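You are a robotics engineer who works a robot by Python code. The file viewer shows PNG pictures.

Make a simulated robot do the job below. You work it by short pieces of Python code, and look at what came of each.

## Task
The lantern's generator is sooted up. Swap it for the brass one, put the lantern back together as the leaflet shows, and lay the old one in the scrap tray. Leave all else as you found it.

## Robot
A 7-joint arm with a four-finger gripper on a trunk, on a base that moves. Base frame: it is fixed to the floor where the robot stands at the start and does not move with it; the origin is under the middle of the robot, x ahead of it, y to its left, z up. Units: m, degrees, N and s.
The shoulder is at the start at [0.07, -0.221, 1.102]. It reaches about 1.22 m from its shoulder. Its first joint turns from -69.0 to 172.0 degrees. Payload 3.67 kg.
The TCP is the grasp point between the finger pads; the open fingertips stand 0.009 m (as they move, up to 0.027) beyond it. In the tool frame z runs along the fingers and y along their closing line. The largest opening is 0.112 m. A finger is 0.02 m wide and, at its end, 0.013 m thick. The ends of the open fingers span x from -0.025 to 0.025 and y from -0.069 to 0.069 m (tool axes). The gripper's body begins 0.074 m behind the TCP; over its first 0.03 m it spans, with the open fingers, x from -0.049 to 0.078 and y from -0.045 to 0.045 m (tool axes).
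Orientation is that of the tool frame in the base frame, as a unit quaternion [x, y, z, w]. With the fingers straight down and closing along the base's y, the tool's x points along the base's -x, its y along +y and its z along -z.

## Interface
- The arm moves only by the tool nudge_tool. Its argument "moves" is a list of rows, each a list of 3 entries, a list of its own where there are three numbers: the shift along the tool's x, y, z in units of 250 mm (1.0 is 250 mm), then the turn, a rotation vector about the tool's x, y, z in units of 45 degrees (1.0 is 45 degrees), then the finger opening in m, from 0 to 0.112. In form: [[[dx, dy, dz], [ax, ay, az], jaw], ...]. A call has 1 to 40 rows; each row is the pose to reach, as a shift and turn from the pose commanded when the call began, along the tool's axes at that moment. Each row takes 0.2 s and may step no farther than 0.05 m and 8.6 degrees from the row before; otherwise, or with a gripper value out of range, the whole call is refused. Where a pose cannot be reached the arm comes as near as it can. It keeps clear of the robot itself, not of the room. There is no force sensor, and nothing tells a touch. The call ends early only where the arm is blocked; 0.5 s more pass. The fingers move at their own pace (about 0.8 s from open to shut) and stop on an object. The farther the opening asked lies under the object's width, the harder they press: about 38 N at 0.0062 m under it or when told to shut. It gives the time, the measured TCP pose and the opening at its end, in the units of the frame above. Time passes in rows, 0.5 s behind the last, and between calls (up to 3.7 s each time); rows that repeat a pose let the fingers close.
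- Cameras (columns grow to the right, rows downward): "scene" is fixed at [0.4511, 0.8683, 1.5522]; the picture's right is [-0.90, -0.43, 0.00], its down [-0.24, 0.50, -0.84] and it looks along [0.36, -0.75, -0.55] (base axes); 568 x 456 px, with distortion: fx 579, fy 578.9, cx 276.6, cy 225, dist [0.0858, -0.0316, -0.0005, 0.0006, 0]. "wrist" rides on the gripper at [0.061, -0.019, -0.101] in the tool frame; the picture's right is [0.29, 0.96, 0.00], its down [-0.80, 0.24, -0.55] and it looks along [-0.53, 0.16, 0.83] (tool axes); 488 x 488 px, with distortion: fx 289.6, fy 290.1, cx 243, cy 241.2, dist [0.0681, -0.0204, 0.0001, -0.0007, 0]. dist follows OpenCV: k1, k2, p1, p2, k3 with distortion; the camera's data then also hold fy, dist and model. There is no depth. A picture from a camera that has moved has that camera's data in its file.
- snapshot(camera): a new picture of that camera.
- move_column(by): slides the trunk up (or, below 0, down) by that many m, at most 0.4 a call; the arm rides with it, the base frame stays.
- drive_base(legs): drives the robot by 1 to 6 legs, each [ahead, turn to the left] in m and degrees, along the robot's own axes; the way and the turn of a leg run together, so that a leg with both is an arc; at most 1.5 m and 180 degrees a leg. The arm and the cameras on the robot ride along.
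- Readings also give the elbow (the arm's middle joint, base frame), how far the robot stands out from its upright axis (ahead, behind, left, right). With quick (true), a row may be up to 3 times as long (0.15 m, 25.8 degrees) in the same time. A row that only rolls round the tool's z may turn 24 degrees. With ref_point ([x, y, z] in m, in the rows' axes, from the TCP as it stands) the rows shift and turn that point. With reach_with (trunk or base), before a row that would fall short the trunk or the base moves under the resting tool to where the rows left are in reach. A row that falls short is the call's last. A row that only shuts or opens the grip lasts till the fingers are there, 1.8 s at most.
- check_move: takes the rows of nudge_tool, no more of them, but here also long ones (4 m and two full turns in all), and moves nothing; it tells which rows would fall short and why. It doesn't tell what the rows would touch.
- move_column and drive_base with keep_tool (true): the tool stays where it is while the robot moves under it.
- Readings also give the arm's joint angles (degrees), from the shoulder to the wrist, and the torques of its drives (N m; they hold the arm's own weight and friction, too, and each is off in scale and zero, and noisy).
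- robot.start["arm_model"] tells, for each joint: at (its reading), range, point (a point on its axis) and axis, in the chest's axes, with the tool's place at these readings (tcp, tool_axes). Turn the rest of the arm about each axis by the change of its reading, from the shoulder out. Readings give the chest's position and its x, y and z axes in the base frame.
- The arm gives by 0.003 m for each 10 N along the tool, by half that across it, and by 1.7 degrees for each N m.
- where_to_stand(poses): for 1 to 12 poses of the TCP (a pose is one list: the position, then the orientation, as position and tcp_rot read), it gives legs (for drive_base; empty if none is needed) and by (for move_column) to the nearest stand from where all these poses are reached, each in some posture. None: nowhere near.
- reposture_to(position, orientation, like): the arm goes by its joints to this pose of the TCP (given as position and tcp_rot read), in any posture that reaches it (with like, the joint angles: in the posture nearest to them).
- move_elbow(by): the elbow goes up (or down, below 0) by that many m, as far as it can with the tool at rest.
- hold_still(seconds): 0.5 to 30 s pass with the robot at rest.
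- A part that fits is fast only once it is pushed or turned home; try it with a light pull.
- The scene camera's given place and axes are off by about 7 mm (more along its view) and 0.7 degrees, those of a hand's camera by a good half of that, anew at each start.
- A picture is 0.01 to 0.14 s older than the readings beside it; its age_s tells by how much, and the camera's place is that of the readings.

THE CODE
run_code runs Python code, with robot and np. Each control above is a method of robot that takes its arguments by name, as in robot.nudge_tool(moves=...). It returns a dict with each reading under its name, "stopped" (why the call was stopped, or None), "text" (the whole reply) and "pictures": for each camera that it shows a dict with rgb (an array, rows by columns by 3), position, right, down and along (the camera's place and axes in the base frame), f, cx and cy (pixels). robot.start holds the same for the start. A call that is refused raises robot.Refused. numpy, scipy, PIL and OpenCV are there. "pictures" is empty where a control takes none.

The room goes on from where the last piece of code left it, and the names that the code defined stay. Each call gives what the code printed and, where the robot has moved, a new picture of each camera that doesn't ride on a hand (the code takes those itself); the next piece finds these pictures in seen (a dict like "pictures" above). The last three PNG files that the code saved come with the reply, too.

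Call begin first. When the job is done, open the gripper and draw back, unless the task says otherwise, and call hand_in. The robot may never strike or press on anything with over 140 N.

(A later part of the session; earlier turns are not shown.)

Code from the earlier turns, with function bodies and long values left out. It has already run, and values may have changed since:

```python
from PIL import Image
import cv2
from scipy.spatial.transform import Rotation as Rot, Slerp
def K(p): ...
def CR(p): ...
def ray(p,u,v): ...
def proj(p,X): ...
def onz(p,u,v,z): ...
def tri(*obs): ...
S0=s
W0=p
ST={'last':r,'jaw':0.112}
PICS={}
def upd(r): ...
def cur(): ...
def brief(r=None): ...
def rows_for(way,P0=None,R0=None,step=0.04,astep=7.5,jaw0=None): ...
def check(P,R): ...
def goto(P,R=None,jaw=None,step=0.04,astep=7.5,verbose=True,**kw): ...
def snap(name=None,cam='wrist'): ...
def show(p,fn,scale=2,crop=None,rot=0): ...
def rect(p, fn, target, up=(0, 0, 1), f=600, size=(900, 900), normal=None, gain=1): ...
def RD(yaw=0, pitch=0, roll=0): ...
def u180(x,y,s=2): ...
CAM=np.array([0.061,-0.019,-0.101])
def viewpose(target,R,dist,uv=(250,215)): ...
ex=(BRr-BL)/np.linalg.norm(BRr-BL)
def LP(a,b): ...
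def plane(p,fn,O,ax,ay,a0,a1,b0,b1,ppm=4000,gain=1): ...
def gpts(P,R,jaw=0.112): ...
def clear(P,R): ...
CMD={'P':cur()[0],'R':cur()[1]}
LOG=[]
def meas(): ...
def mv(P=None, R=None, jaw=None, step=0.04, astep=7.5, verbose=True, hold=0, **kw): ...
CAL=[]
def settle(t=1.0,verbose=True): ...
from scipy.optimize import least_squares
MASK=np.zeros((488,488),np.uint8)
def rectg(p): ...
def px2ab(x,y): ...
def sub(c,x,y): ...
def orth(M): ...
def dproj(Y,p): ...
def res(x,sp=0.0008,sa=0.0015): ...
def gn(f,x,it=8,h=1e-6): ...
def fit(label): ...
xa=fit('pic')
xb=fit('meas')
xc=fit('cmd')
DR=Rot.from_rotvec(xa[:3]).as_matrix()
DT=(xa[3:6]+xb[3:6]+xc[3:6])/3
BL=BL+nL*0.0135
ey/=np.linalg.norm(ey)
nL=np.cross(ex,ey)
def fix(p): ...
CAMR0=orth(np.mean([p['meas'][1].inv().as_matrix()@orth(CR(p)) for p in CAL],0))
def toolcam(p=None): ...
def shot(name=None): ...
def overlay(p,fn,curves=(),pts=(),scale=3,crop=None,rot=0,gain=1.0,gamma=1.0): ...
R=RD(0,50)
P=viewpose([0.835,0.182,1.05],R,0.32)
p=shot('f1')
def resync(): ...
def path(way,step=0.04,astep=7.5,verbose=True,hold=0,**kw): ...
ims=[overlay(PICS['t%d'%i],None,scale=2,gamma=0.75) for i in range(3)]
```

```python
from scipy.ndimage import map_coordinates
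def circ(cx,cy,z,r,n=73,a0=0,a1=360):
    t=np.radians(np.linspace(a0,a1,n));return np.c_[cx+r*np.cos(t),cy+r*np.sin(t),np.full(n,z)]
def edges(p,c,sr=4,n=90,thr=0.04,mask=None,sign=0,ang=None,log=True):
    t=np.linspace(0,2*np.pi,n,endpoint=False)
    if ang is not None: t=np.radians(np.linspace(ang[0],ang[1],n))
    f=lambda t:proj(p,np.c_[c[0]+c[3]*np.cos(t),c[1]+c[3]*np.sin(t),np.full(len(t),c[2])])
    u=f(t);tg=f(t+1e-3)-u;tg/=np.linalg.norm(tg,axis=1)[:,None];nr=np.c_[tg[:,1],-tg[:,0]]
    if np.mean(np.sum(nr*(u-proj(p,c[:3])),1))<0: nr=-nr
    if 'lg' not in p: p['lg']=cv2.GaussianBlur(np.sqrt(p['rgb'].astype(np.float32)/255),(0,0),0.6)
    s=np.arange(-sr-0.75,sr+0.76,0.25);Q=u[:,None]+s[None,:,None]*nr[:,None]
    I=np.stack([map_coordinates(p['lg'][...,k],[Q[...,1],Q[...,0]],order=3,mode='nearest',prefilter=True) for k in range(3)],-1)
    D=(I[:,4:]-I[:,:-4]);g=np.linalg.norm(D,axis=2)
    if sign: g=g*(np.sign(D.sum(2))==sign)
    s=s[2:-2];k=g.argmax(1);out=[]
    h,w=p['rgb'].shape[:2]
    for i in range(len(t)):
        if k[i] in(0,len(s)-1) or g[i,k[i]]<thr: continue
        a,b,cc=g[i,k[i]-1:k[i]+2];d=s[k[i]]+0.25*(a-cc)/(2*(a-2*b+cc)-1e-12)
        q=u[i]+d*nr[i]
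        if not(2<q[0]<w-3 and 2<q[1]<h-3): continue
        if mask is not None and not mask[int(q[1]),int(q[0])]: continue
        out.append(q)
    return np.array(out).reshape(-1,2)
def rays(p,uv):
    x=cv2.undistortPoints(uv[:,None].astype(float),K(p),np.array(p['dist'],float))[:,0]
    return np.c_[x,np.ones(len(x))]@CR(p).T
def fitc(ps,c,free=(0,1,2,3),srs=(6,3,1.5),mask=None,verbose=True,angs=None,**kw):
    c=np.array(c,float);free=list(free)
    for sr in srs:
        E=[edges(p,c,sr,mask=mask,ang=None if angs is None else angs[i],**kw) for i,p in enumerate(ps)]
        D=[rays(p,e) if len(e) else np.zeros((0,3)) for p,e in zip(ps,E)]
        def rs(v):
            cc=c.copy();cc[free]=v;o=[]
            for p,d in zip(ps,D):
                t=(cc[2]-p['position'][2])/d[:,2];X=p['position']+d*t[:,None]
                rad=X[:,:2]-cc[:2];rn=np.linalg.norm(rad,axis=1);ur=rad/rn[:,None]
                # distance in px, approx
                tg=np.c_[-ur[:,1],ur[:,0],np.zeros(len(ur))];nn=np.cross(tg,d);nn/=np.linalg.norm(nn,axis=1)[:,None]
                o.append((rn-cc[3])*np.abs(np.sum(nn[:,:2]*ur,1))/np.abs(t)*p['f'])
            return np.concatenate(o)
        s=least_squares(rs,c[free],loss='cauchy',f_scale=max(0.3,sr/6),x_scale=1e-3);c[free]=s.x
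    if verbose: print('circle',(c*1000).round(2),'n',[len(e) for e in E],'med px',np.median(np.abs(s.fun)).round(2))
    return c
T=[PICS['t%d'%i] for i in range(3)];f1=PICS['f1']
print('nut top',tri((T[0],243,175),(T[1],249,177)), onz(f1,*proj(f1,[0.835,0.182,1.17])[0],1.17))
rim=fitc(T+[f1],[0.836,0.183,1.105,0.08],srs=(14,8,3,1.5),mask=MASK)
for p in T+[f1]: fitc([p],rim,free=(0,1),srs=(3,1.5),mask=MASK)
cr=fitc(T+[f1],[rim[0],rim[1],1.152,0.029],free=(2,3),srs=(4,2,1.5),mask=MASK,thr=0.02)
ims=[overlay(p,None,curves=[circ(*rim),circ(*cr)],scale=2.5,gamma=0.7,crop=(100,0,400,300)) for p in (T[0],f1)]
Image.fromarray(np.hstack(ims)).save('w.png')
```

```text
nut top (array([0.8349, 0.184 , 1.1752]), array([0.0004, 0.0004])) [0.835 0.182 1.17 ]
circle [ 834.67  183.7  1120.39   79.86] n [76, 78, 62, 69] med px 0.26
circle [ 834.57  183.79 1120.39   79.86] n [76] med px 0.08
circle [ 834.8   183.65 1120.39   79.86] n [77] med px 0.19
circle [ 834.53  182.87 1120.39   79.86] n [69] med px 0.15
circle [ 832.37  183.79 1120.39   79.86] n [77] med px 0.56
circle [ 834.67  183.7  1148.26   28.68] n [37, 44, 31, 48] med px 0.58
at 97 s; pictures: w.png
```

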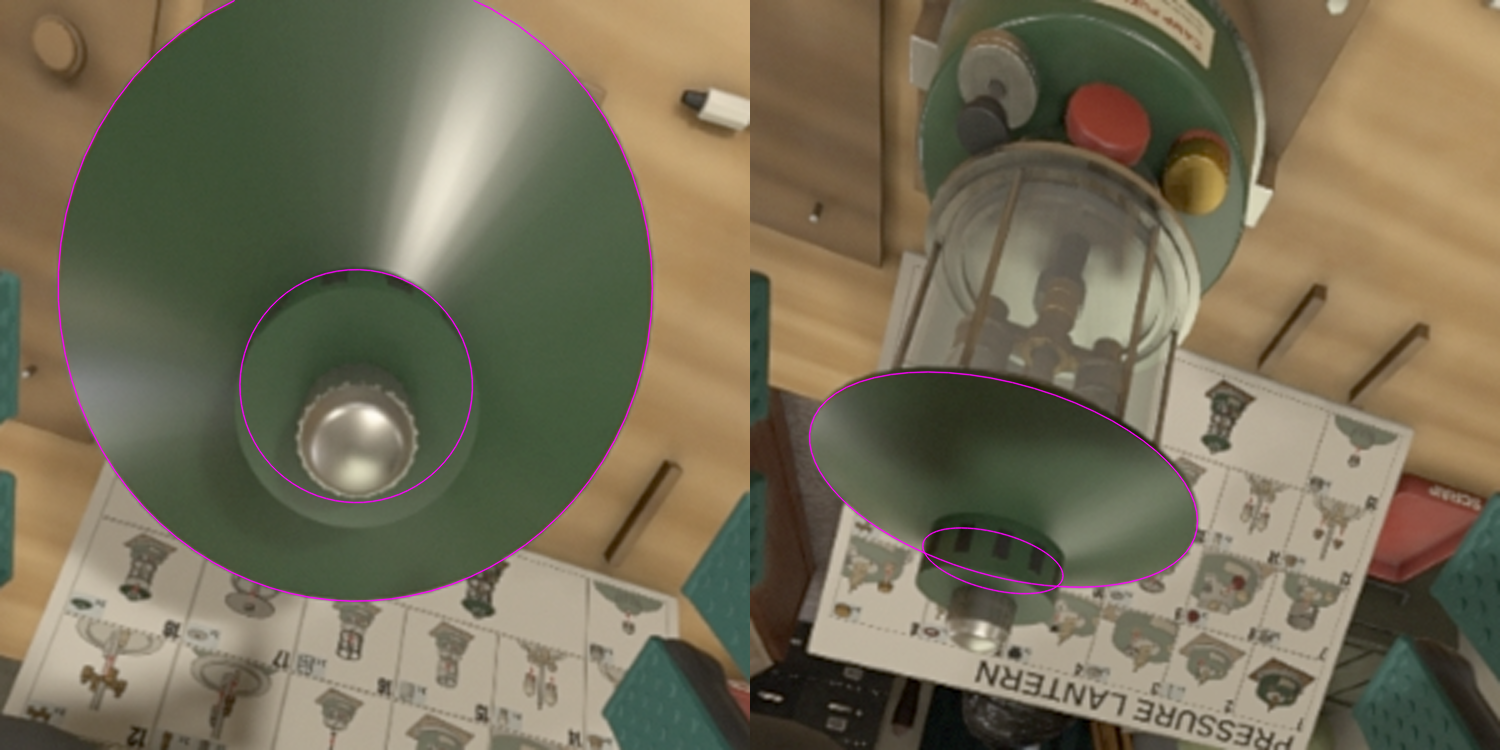

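```python
AX=np.array([0.8346,0.1835])
def vplane(p,fn,c,hw,z0,z1,ppm=5000,gain=1.3,gamma=0.8,tick=0.01):
    d=np.array(c[:2])-p['position'][:2];d/=np.linalg.norm(d);rt=np.array([d[1],-d[0],0])
    im=plane(p,None,[c[0],c[1],0],rt,[0,0,1],-hw,hw,z0,z1,ppm,gain)
    im=((im/255.)**gamma*255).astype(np.uint8)
    for z in np.arange(np.ceil(z0/tick)*tick,z1,tick):
        y=int(round((z1-z)*ppm));cv2.line(im,(0,y),(12,y),(255,255,0),1);cv2.putText(im,'%d'%round(z*1000),(14,y+4),0,0.4,(255,255,0),1)
        cv2.line(im,(int(hw*ppm)-3,y),(int(hw*ppm)+3,y),(255,0,255),1)
    for a in np.arange(-np.floor(hw/tick)*tick,hw,tick):
        x=int(round((a+hw)*ppm));cv2.line(im,(x,0),(x,10),(255,255,0),1);cv2.putText(im,'%d'%round(a*1000),(x-8,24),0,0.4,(255,255,0),1)
    if fn: Image.fromarray(im).save(fn)
    return im
def hplane(p,fn,c,hw,z,ppm=5000,gain=1.3,gamma=0.8,tick=0.01,circles=()):
    # top view: up = +x, left = +y
    im=plane(p,None,[c[0],c[1],z],[0,-1,0],[1,0,0],-hw,hw,-hw,hw,ppm,gain)
    im=((im/255.)**gamma*255).astype(np.uint8)
    for x in np.arange(np.ceil((c[0]-hw)/tick)*tick,c[0]+hw,tick):
        v=int(round((c[0]+hw-x)*ppm));cv2.line(im,(0,v),(12,v),(255,255,0),1);cv2.putText(im,'%d'%round(x*1000),(14,v+4),0,0.4,(255,255,0),1)
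    for y in np.arange(np.ceil((c[1]-hw)/tick)*tick,c[1]+hw,tick):
        u=int(round((c[1]+hw-y)*ppm));cv2.line(im,(u,0),(u,10),(255,255,0),1);cv2.putText(im,'%d'%round(y*1000),(u-12,24),0,0.4,(255,255,0),1)
    for (x,y,r) in circles: cv2.circle(im,(int((c[1]+hw-y)*ppm*16),int((c[0]+hw-x)*ppm*16)),int(r*ppm*16),(255,0,255),1,cv2.LINE_AA,4)
    if fn: Image.fromarray(im).save(fn)
    return im
vplane(f1,'w.png',AX,0.1,0.93,1.21,4500);
cr=fitc(T,[rim[0],rim[1],1.162,0.028],free=(2,3),srs=(3,2,1.5),mask=MASK,thr=0.01)
```

```text
circle [ 834.67  183.7  1163.66   28.  ] n [84, 73, 81] med px 0.37
at 97 s; pictures: w.png
```

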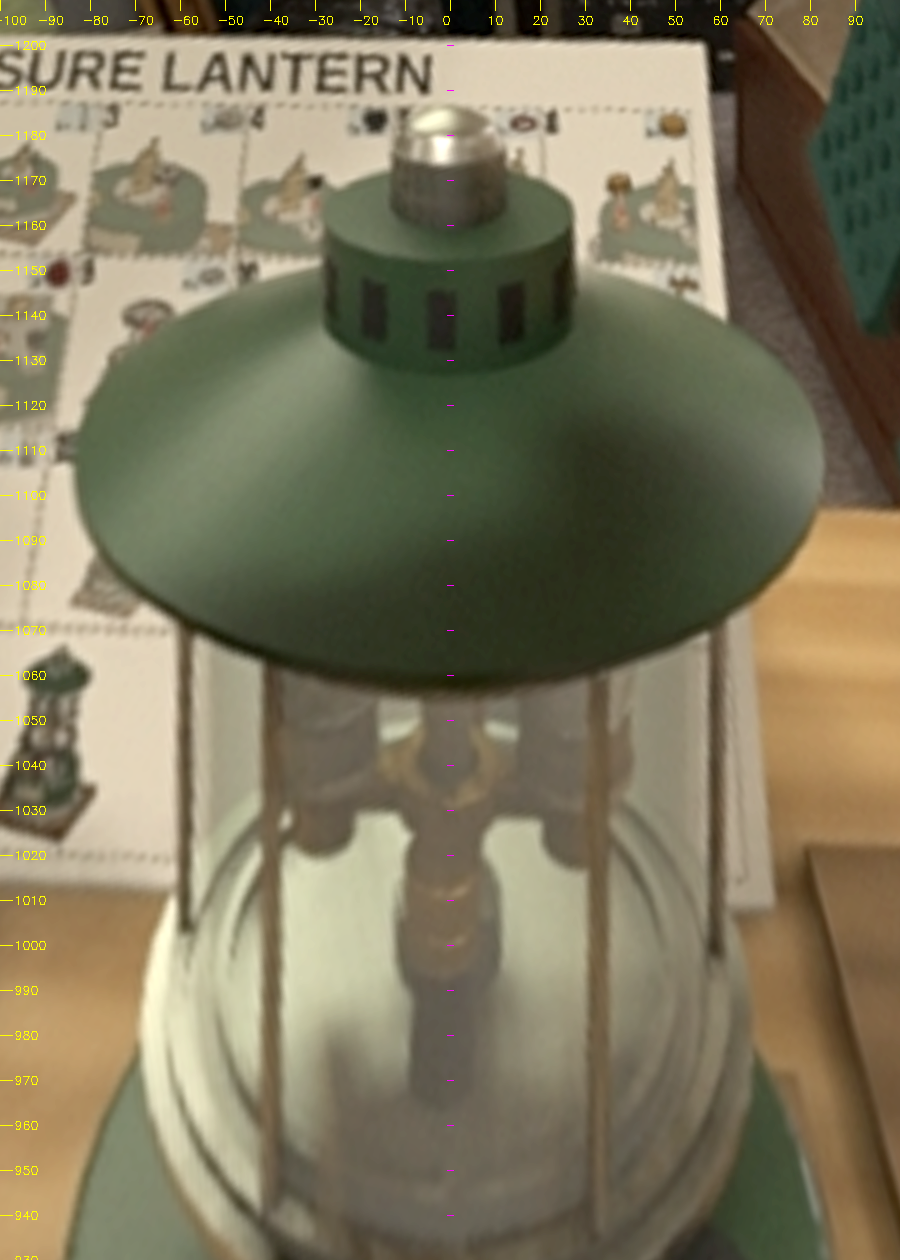

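```python
mv([0.80,0.30,1.27],RD(-90))
JP={}
for j in (0.09,0.07,0.056,0.04,0.024,0.012,0.0):
    mv(jaw=j,hold=3,verbose=False);JP[j]=shot();print(j,JP[j]['jaw'])
ims=[]
for j in (0.09,0.056,0.024,0.0):
    q=toolcam(JP[j]);h=JP[j]['jaw']/2
    ims.append(overlay(q,None,curves=[np.array([[-0.025,y,z],[0.025,y,z]]) for y in(-h,h) for z in (0.009,0.027)],scale=2,crop=(20,60,470,380),gamma=0.7))
Image.fromarray(np.vstack([np.hstack(ims[:2]),np.hstack(ims[2:])])).save('w.png')
```

```text
cmd [0.8  0.3  1.27] err mm [-2.7  2.1  2. ] deg [ 0.32  0.16 -0.16] open 0.1121 J6,7 [89.6, -2.5] tq [42.63, 1.61, 19.18, -4.55, 0.56, 0.31, 0.03]
0.09 0.09
0.07 0.0701
0.056 0.056
0.04 0.0399
0.024 0.0241
0.012 0.0121
0.0 0.0
at 109 s; pictures: scene, w.png
```

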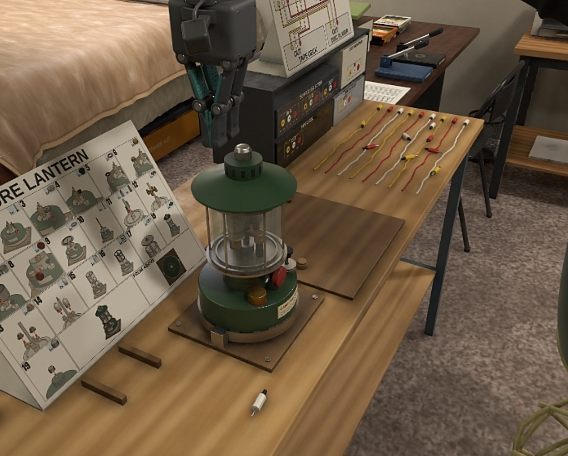

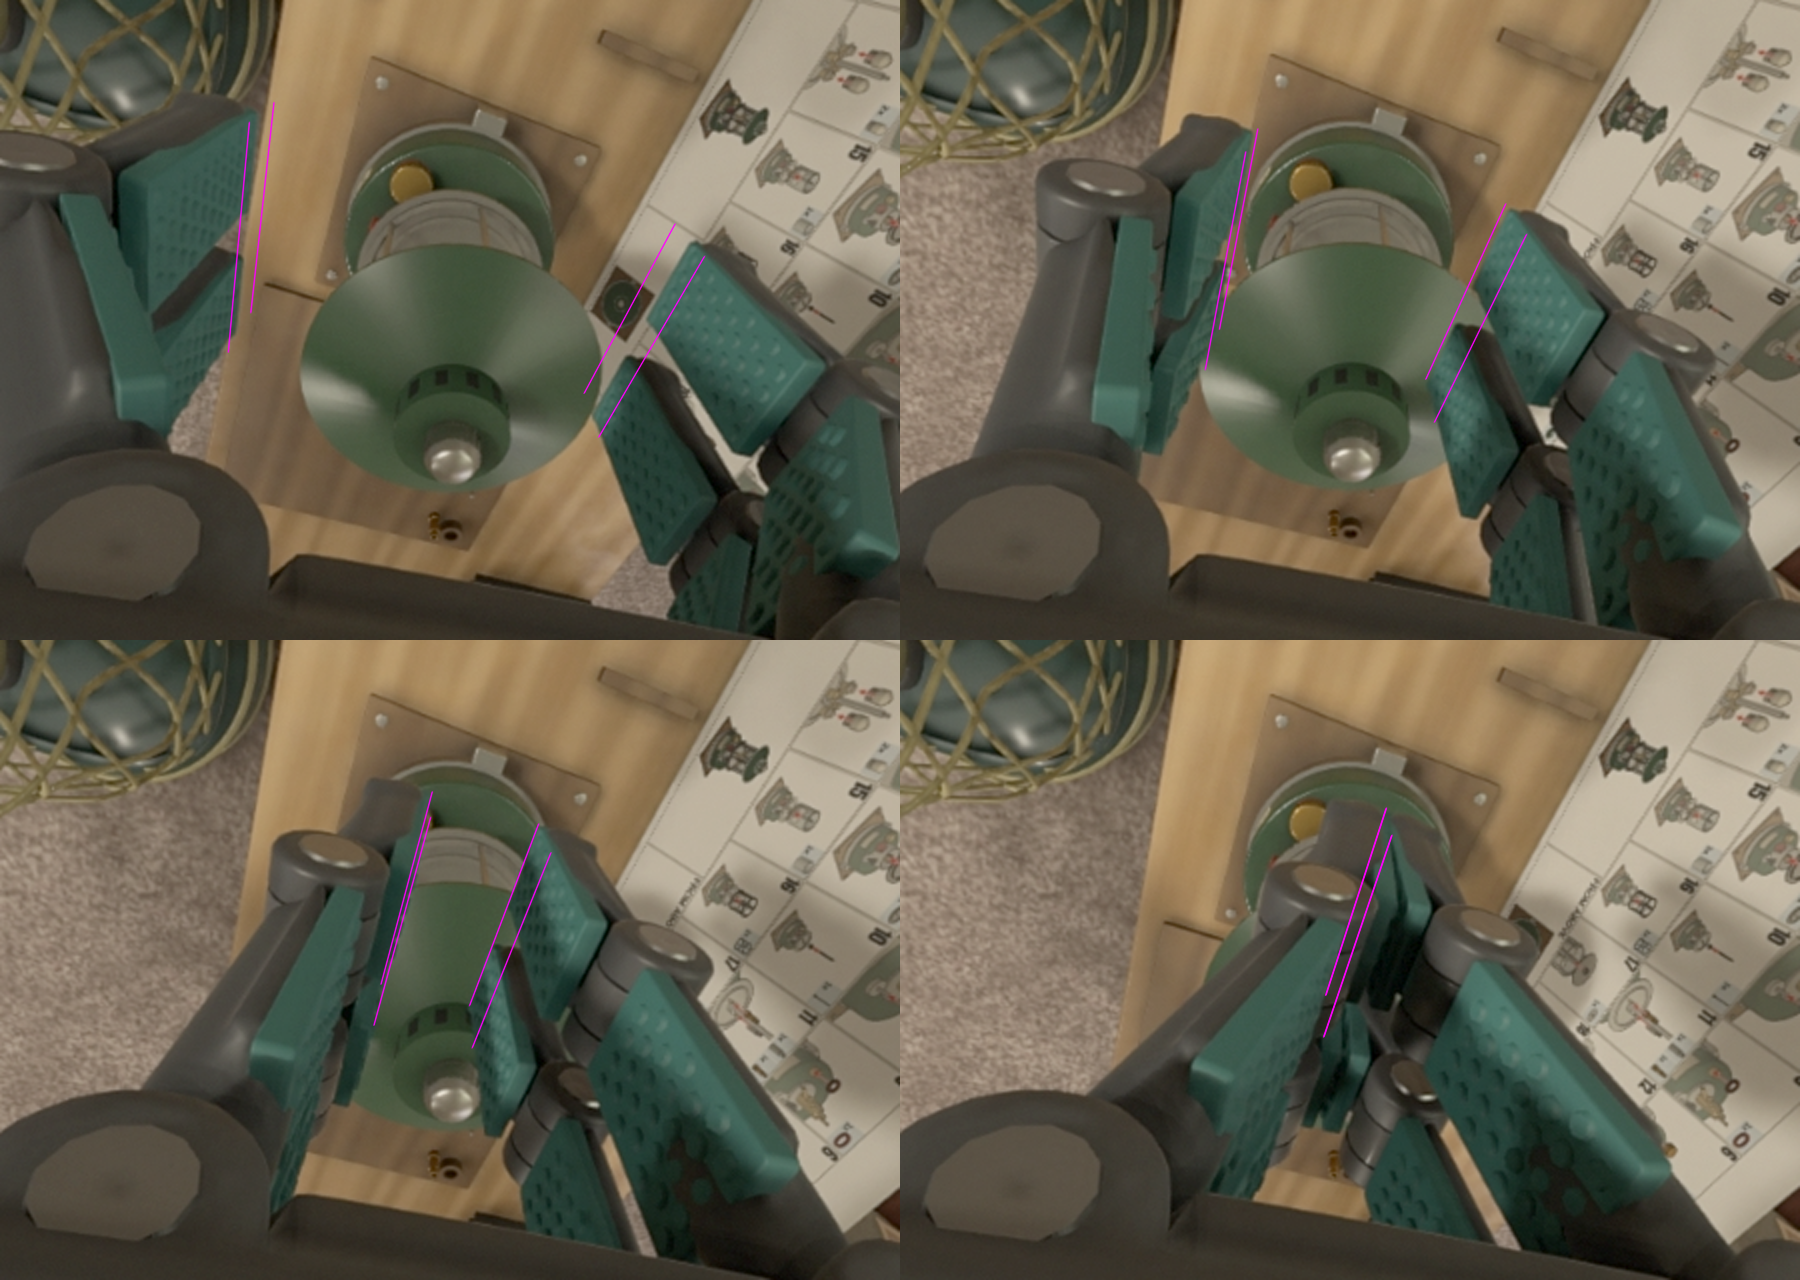

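```python
def tip(j): return 0.027-(0.07-np.sqrt(0.07**2-(j/2-0.009)**2))
def rebase(n=5):
    e=np.mean([l[2]-l[0] for l in LOG[-n:]],0);ea=np.mean([(l[3]*l[1].inv()).as_rotvec() for l in LOG[-n:]],0)
    CMD['P']=CMD['P']+e;CMD['R']=Rot.from_rotvec(ea)*CMD['R'];print('rebased',e*1000,np.degrees(ea))
rebase(12)
TC=toolcam()
def tcp_of(p):
    Rm=CR(p)@CR(TC).T;return p['position']-Rm@TC['position'],Rot.from_matrix(Rm)
def rel(xyz=(0,0,0),**kw): return mv(CMD['P']+np.array(xyz)/1000.,**kw)
mv([AX[0],AX[1],1.225],RD(-200),jaw=0.112);settle(0.5)
p=shot();c=fitc([p],rim,free=(0,1),srs=(6,3,1.5),mask=MASK);P,R=tcp_of(p);print(P,(c[:2]-P[:2])*1000,(R*RD(-200).inv()).as_rotvec(degrees=True))
c=fitc([p],rim,free=(0,1,2),srs=(6,3,1.5),mask=MASK)
```

```text
rebased [-1.8083  1.7333  1.675 ] [0.1374 0.0767 0.0041]
cmd [0.8346 0.1835 1.225 ] err mm [-0.4 -0.3 -0.2] deg [-0.25 -0.07  0.08] open 0.1114 J6,7 [79.1, 95.8] tq [39.89, -0.34, 18.8, -7.7, 0.34, 0.45, -0.5]
   settled err [-0.4  0.  -0.4] [-0.11  0.02  0.19] open 0.1114
circle [ 835.64  183.47 1120.39   79.86] n [68] med px 0.6
[0.8353 0.1831 1.2232] [0.3529 0.3525] [-0.1359 -0.008   0.2273]
circle [ 835.79  183.54 1119.24   79.86] n [70] med px 0.1
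at 113 s; pictures: scene
```

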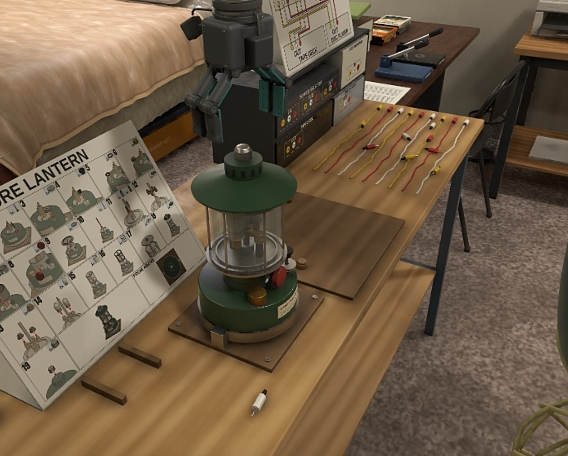

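```python
RIM=np.array([AX[0],AX[1],1.1204,0.07986])
def fmask(jaw):
    # mask of picture area free of the gripper for an opening
    m=MASK.copy() if jaw>0.105 else np.zeros((488,488),np.uint8)
    if jaw<=0.105:
        m[:285]=255;m[:325,160:400]=255
        h=jaw/2;t=tip(jaw)
        for s in(-1,1):
            pts=[[x,s*y,z] for x in(-0.026,0.027) for (y,z) in((h-0.0005,t+0.001),(h+0.016,t+0.001),(h-0.0005,t-0.04),(h+0.024,t-0.04))]
            cv2.fillConvexPoly(m,cv2.convexHull(proj(TC,pts).astype(np.int32)),0)
            pts=[[x,s*y,z] for x in(-0.026,0.028) for (y,z) in((h,t-0.035),(h+0.026,t-0.035),(0.02,-0.07),(0.05,-0.07))]
            cv2.fillConvexPoly(m,cv2.convexHull(proj(TC,pts).astype(np.int32)),0)
        m=cv2.erode(m,np.ones((5,5),np.uint8))
    return m
def vis(p,ref,srs=(6,3,1.5),free=(0,1,2),**kw):
    c=fitc([p],ref,free=free,srs=srs,mask=fmask(p['jaw']),**kw);P,R=tcp_of(p)
    Pt=P-(c[:3]-np.array(ref[:3]));print('  true tcp',(Pt*1000).round(2),'cmd',(p['cmd'][0]*1000).round(2),'tilt',(R*p['cmd'][1].inv()).as_rotvec(degrees=True).round(2));return Pt
mv([AX[0]+0.0003,AX[1]+0.0003,1.1945],jaw=0.04,step=0.01);settle(0.5)
p=shot();Pt=vis(p,RIM)
overlay(p,'w.png',curves=[circ(*RIM)],scale=2,gamma=0.7)
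Image.fromarray(fmask(0.04)).save('m.png')
```

```text
cmd [0.8349 0.1838 1.1945] err mm [ 1.1 -1.4 -0.6] deg [-0.21  0.15  0.19] open 0.0399 J6,7 [76.9, 96.4] tq [40.25, -2.28, 19.53, -5.99, 0.48, 0.23, -0.16]
   settled err [ 1.  -1.4 -0.4] [-0.21  0.15  0.19] open 0.0399
circle [ 835.28  182.29 1120.05   79.86] n [37] med px 0.08
  true tcp [ 835.09  183.07 1194.77] cmd [ 834.9  183.8 1194.5] tilt [-0.14  0.12  0.18]
at 114 s; pictures: scene, w.png, m.png
```

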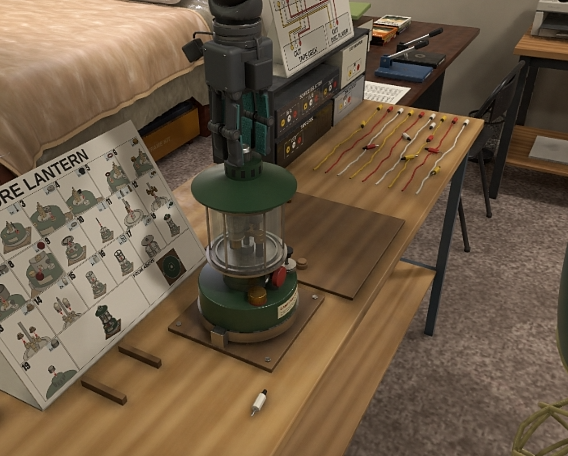

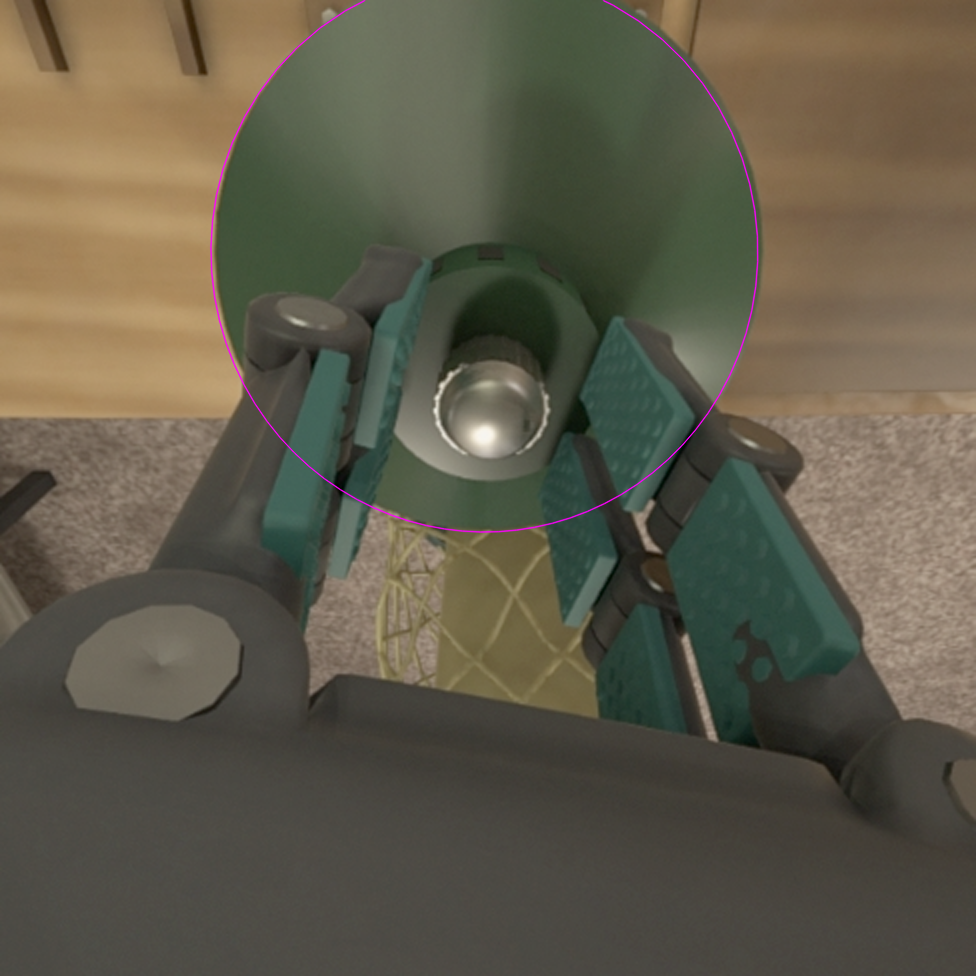

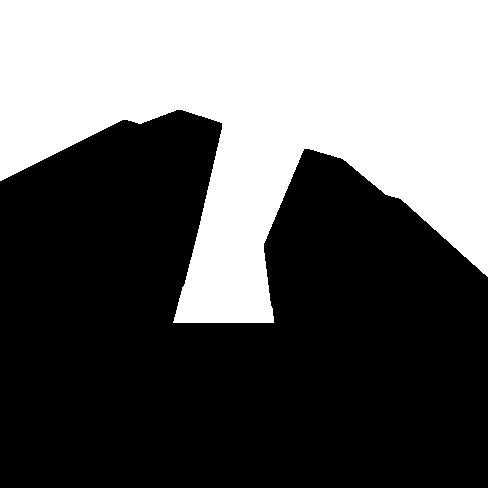

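```python
rel((-0.4,0.4,-2));mv(jaw=0.016,hold=4)
def tq(n=4):
    return np.mean([upd(robot.hold_still(seconds=0.5))['joint torques'] for i in range(n)],0).round(2)
t0=tq();p0=shot('n0');vis(p0,RIM);print(t0)
rel((0,0,3));t1=tq();p1=shot('n1');vis(p1,RIM);print(t1-t0)
Image.fromarray(np.hstack([overlay(p,None,scale=4,crop=(150,100,340,290),gamma=0.7) for p in(p0,p1)])).save('w.png')
```

```text
cmd [0.8345 0.1842 1.1925] err mm [ 1.5 -1.2 -0.1] deg [-0.21  0.15  0.19] open 0.0399 J6,7 [76.8, 96.5] tq [39.37, -1.71, 18.33, -5.62, 0.12, 0.31, -0.3]
cmd [0.8345 0.1842 1.1925] err mm [ 1.  -1.4 -0.1] deg [-0.25 -0.07  0.08] open 0.0224 J6,7 [77.1, 96.9] tq [42.91, -3.69, 19.55, -8.5, 0.0, -0.49, -0.24]
circle [ 834.43  183.99 1120.45   79.86] n [33] med px 0.08
  true tcp [ 834.43  183.34 1192.45] cmd [ 834.5  184.2 1192.5] tilt [-0.27  0.01 -0.09]
[41.94 -2.43 19.92 -7.73  0.07 -0.44 -0.25]
cmd [0.8345 0.1842 1.1955] err mm [ 1.  -1.4 -3.1] deg [-0.23  0.04 -0.15] open 0.0224 J6,7 [77.1, 97.1] tq [45.13, -0.68, 22.0, -8.71, -0.04, -0.47, -0.34]
circle [ 834.4   183.96 1120.44   79.86] n [34] med px 0.09
  true tcp [ 834.43  183.37 1192.48] cmd [ 834.5  184.2 1195.5] tilt [-0.32  0.03 -0.08]
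[ 2.3   0.47  1.87 -1.12 -0.02  0.08 -0.04]
at 121 s; pictures: scene, w.png
```

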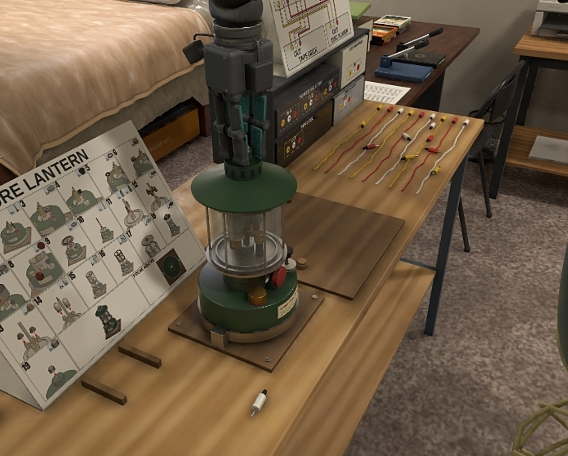

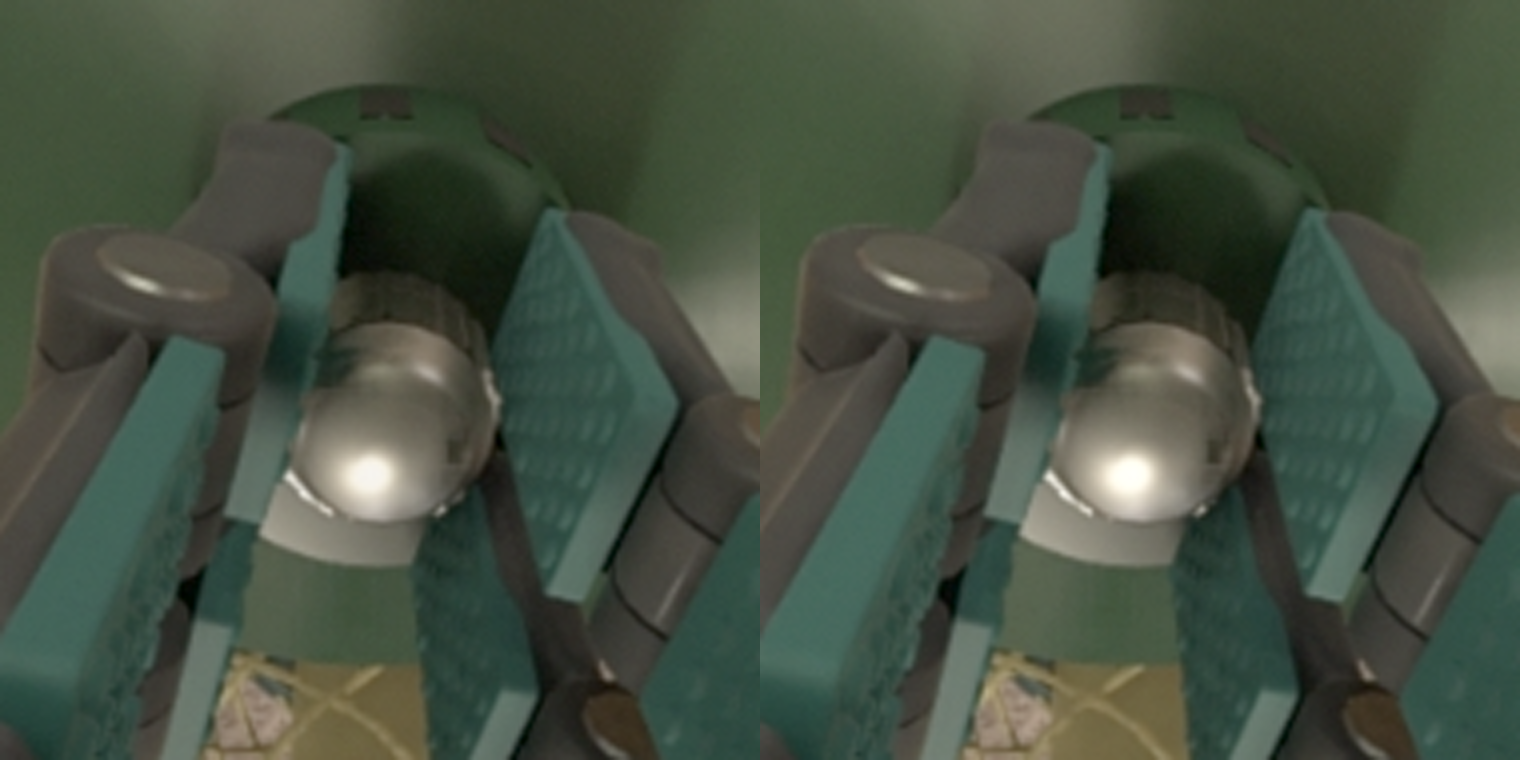

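```python
rel((0,0,-1),verbose=False)
ps=[]
for yaw in (-185,-155,-110):
    mv(R=RD(yaw),astep=7.5);print(tq(2)-t0);p=shot();vis(p,RIM);ps.append(p)
Image.fromarray(np.hstack([overlay(p,None,scale=3,crop=(150,100,340,290),gamma=0.7) for p in ps])).save('w.png')
```

```text
cmd [0.8345 0.1842 1.1945] err mm [-0.6 -1.4 -0.7] deg [-0.46 -0.09 -0.04] open 0.0217 J6,7 [78.2, 82.4] tq [43.99, -2.04, 22.64, -8.68, -0.19, -0.13, -0.17]
[ 2.28  0.4   1.44  0.03 -0.17  0.08 -0.15]
circle [ 833.55  183.6  1120.05   79.86] n [34] med px 0.09
  true tcp [ 834.61  183.22 1192.45] cmd [ 834.5  184.2 1194.5] tilt [-0.32  0.02  0.1 ]
cmd [0.8345 0.1842 1.1945] err mm [-0.6 -1.4 -0.6] deg [-0.34 -0.07  0.07] open 0.0217 J6,7 [80.7, 53.3] tq [44.29, -1.69, 22.38, -7.34, -0.02, -0.12, -0.24]
[ 3.22  2.05  0.6   0.1  -0.25  0.17 -0.14]
circle [ 835.12  182.   1120.62   79.86] n [33] med px 0.08
  true tcp [ 834.57  183.43 1192.55] cmd [ 834.5  184.2 1194.5] tilt [-0.41 -0.17  0.05]
cmd [0.8345 0.1842 1.1945] err mm [-0.6 -1.5 -0.5] deg [-0.19 -0.13  0.21] open 0.0217 J6,7 [83.7, 9.2] tq [45.86, -2.03, 21.42, -6.9, -0.54, -0.1, -0.24]
[ 4.    0.63  3.14  0.66 -0.4   0.1  -0.08]
circle [ 835.53  182.76 1120.63   79.86] n [37] med px 0.11
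  true tcp [ 834.86  183.4  1192.51] cmd [ 834.5  184.2 1194.5] tilt [-0.23 -0.23  0.34]
at 128 s; pictures: scene, w.png
```

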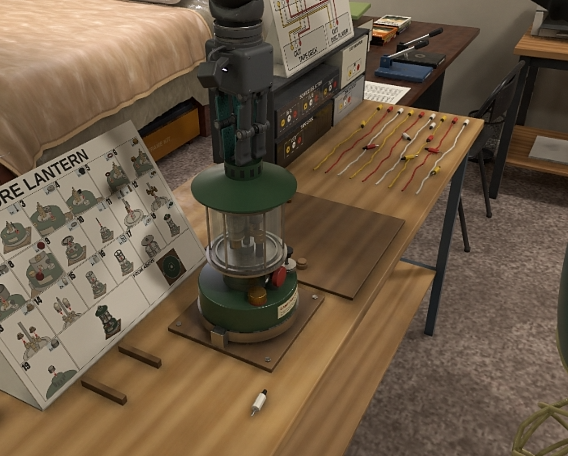

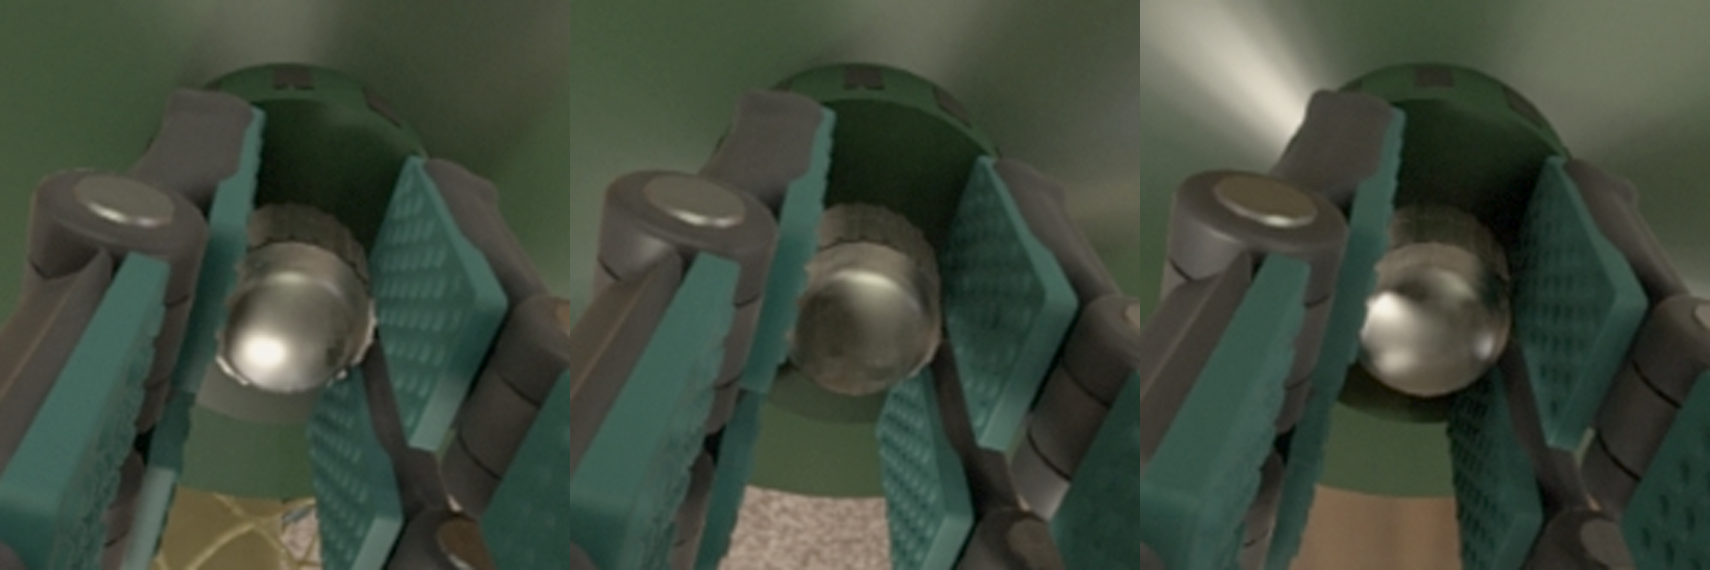

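```python
s1=snap(cam='scene')
Image.fromarray(np.hstack([overlay(q,None,scale=5,crop=(180,120,320,340),gamma=0.7) for q in (S0,s1)])).save('s.png')
Image.fromarray(np.hstack([hplane(q,None,AX,0.04,1.152,ppm=6000,gamma=0.6) for q in [p0]+ps])).save('w.png')
```

```text
at 128 s; pictures: s.png, w.png
```

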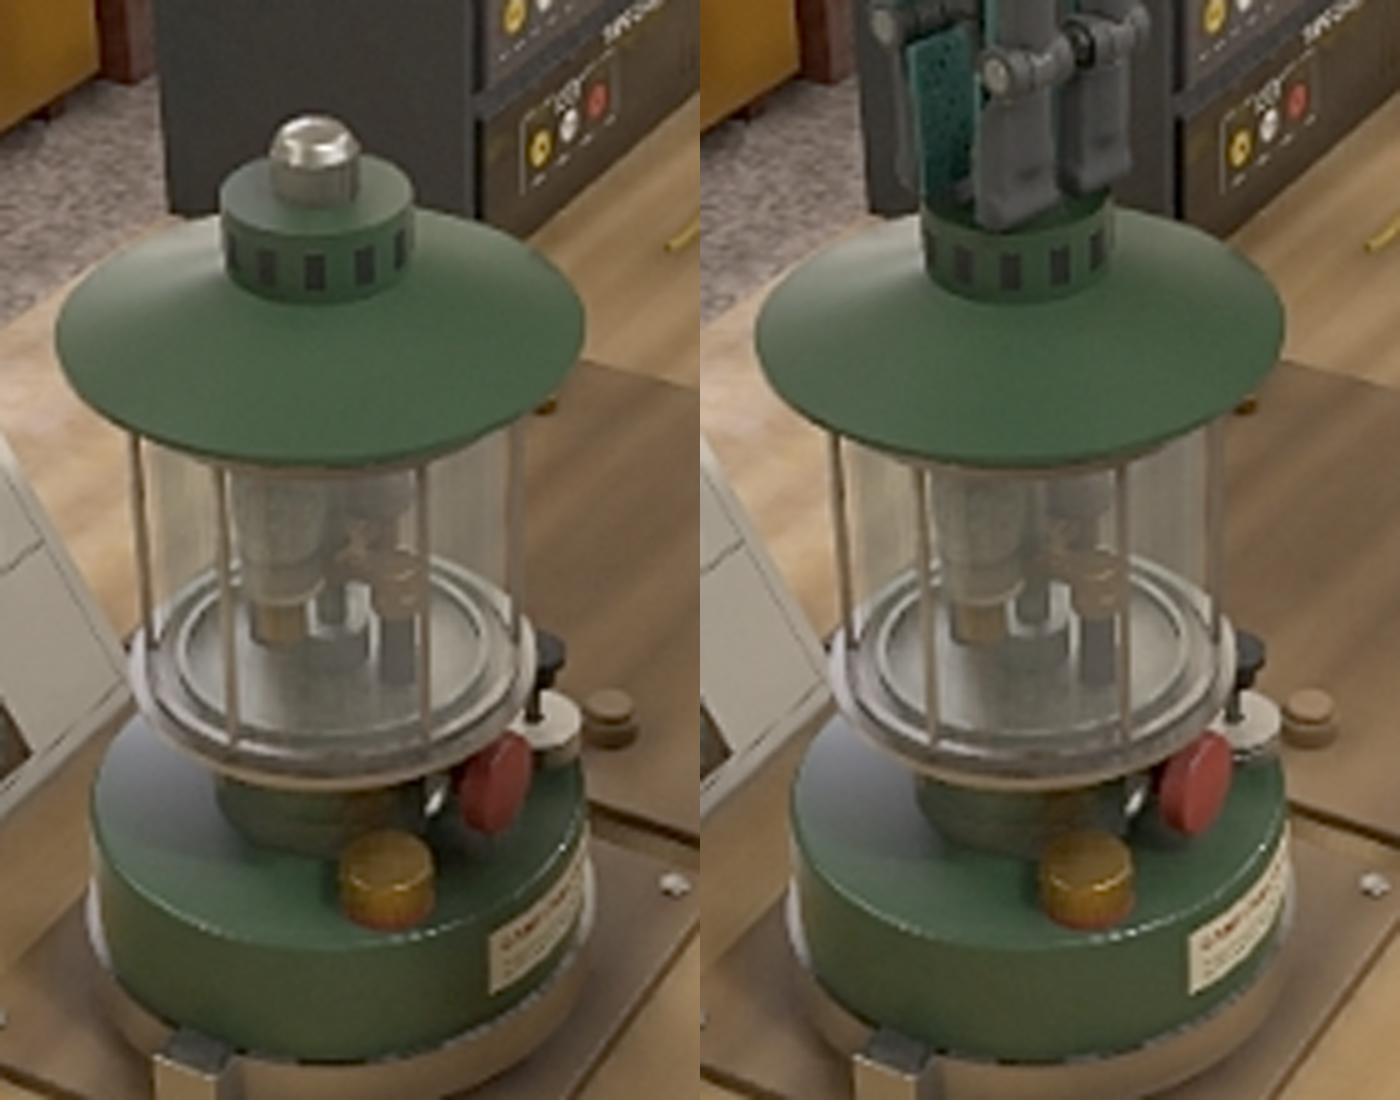

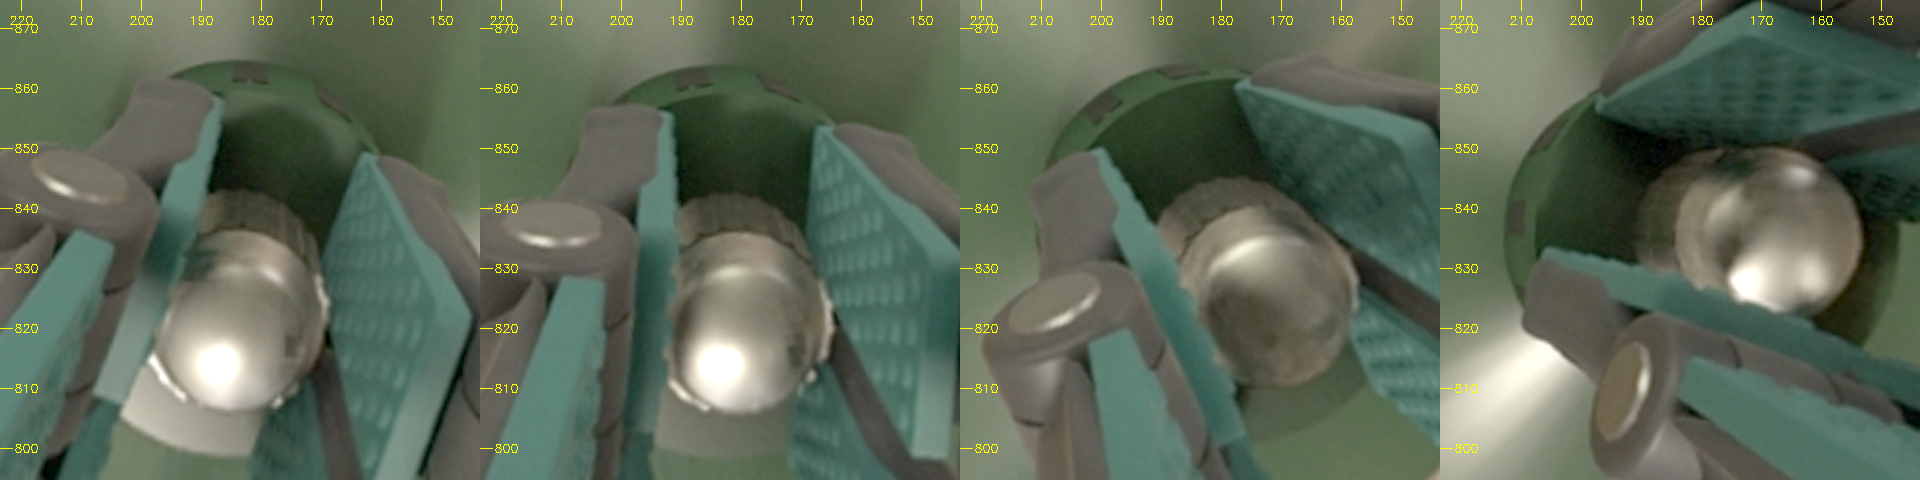

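```python
for k in range(4):
    rel((0,0,1.5),verbose=False);t=tq(2);p=shot();print('cmd z',CMD['P'][2],'meas',cur()[0],'dtq',(t-t0).round(1));Pt=vis(p,RIM)
    if cur()[0][2]>1.1965: break
s2=snap(cam='scene')
Image.fromarray(np.hstack([overlay(q,None,scale=5,crop=(180,120,320,300),gamma=0.7) for q in (s1,s2)])).save('s.png')
```

```text
cmd z 1.196 meas [0.8339 0.1827 1.194 ] dtq [ 6.7  1.7  5.2  0.7 -0.1  0.4 -0. ]
circle [ 835.43  182.79 1120.63   79.86] n [37] med px 0.11
  true tcp [ 834.82  183.39 1192.5 ] cmd [ 834.5  184.2 1196. ] tilt [-0.22 -0.25  0.2 ]
cmd z 1.1975 meas [0.834  0.1828 1.1941] dtq [ 7.9  1.7  5.9 -1.2 -0.6 -0.1  0. ]
circle [ 835.24  184.02 1120.36   79.86] n [36] med px 0.13
  true tcp [ 834.97  183.32 1192.56] cmd [ 834.5  184.2 1197.5] tilt [-0.2  -0.1   0.03]
cmd z 1.199 meas [0.834  0.1828 1.1941] dtq [ 8.6  2.   8.2 -1.2 -0.6  0.  -0. ]
circle [ 835.21  183.97 1120.39   79.86] n [36] med px 0.13
  true tcp [ 835.02  183.33 1192.54] cmd [ 834.5  184.2 1199. ] tilt [-0.21 -0.05  0.04]
cmd z 1.2005000000000001 meas [0.834  0.1827 1.1941] dtq [12.1  2.1 10.  -2.2 -0.4  0.3 -0. ]
circle [ 835.18  184.02 1120.39   79.86] n [38] med px 0.14
  true tcp [ 834.98  183.29 1192.55] cmd [ 834.5  184.2 1200.5] tilt [-0.21 -0.02  0.03]
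at 133 s; pictures: scene, s.png
```

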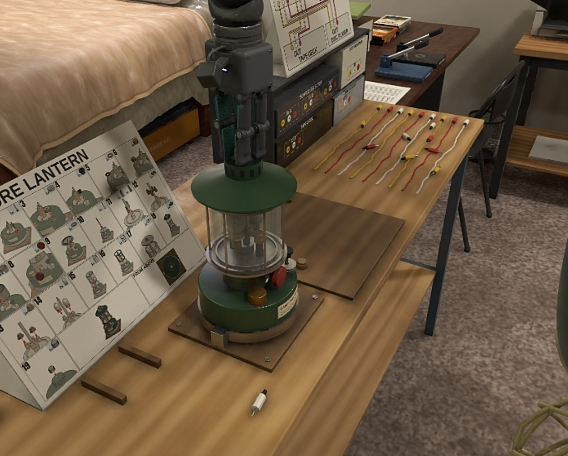

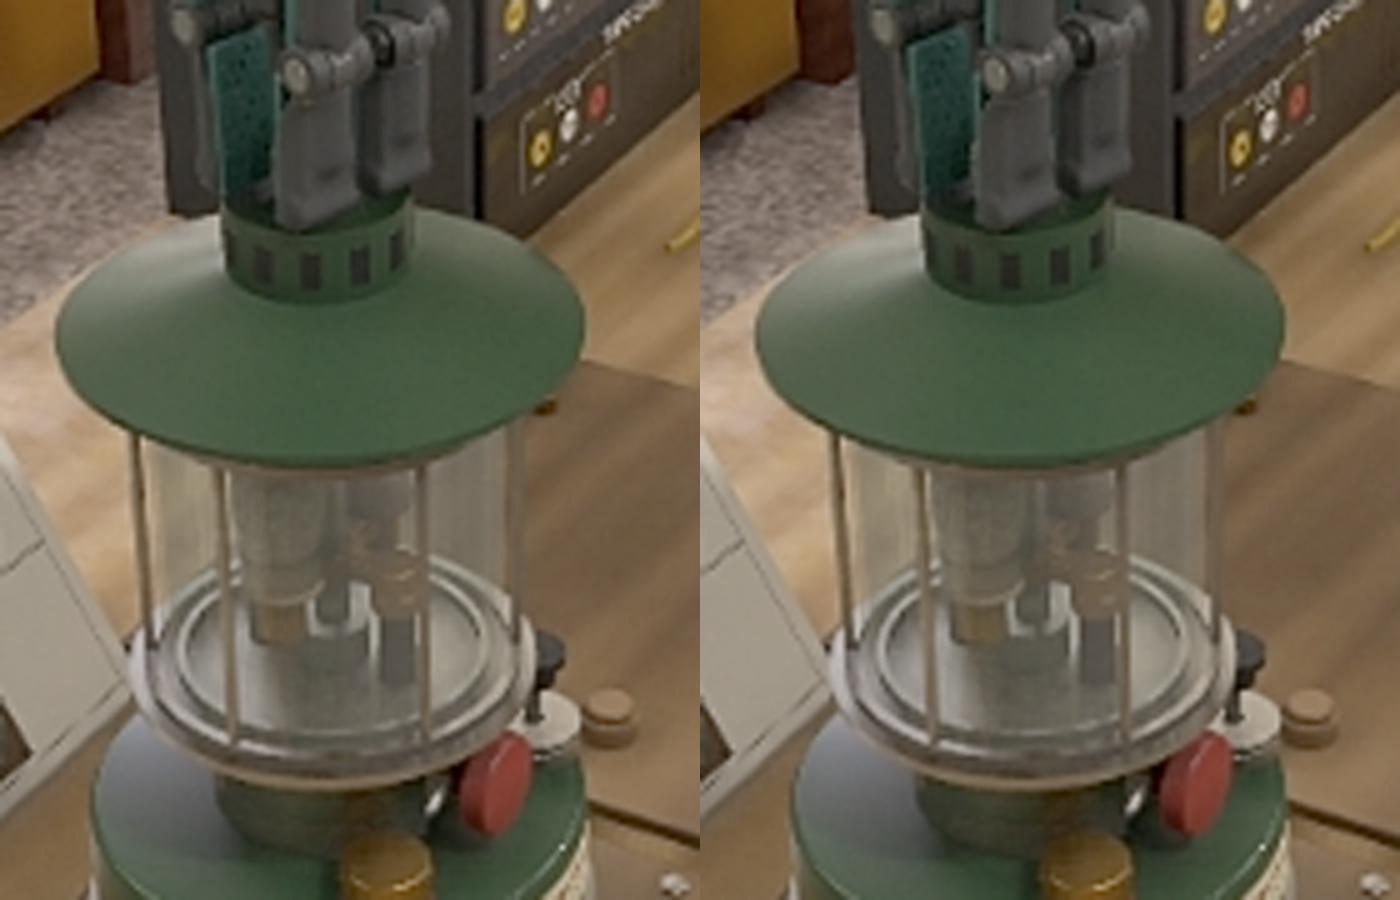

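```python
def sfit(q,ref=None):
    return fitc([q],ref,free=(2,),srs=(1.5,1.5),verbose=False)[2]*1000
SR=fitc([S0],RIM,free=(0,1,2),srs=(8,4,2,1.5))
s3=snap(cam='scene')
mv([0.8348,0.1840,1.1935]);s4=snap(cam='scene')
print([round(sfit(q,SR),2) for q in (S0,s1,s2,s3,s4)])
def ecc(a,b,box,mode=cv2.MOTION_TRANSLATION):
    x0,y0,x1,y1=box
    f=lambda q:cv2.GaussianBlur(cv2.cvtColor(q['rgb'],cv2.COLOR_RGB2GRAY).astype(np.float32),(0,0),0.8)
    A=f(a)[y0:y1,x0:x1];W=np.array([[1,0,x0],[0,1,y0]],np.float32)
    cc,W=cv2.findTransformECC(A,f(b),W,mode,(3,100,1e-7),None,1);return np.round([W[0,2]-x0,W[1,2]-y0,cc],3)
for q in (s1,s2,s4): print('hood L',ecc(S0,q,(188,165,215,205)),'hood R',ecc(S0,q,(275,165,300,205)),'tray',ecc(S0,q,(205,255,270,280)),'tank',ecc(S0,q,(195,290,300,345)))
```

```text
circle [ 822.13  205.37 1126.17   79.86] n [73] med px 0.37
cmd [0.8348 0.184  1.1935] err mm [-0.9 -1.3  0.6] deg [-0.16  0.03  0.05] open 0.0217 J6,7 [83.7, 9.2] tq [44.54, -0.21, 21.72, -6.69, -0.1, 0.26, -0.35]
[np.float64(1126.19), np.float64(1126.34), np.float64(1126.43), np.float64(1126.48), np.float64(1126.48)]
hood L [-0.09  -0.118  0.999] hood R [-0.037  0.065  0.983] tray [-0.017 -0.006  0.996] tank [-0.365 -0.016  0.793]
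hood L [-0.031 -0.137  0.999] hood R [-0.05   0.047  0.98 ] tray [-0.028 -0.005  0.996] tank [-0.389 -0.005  0.793]
hood L [-0.043 -0.145  0.999] hood R [-0.029  0.122  0.981] tray [-0.014 -0.005  0.996] tank [-0.36   0.002  0.793]
at 134 s; pictures: scene
```

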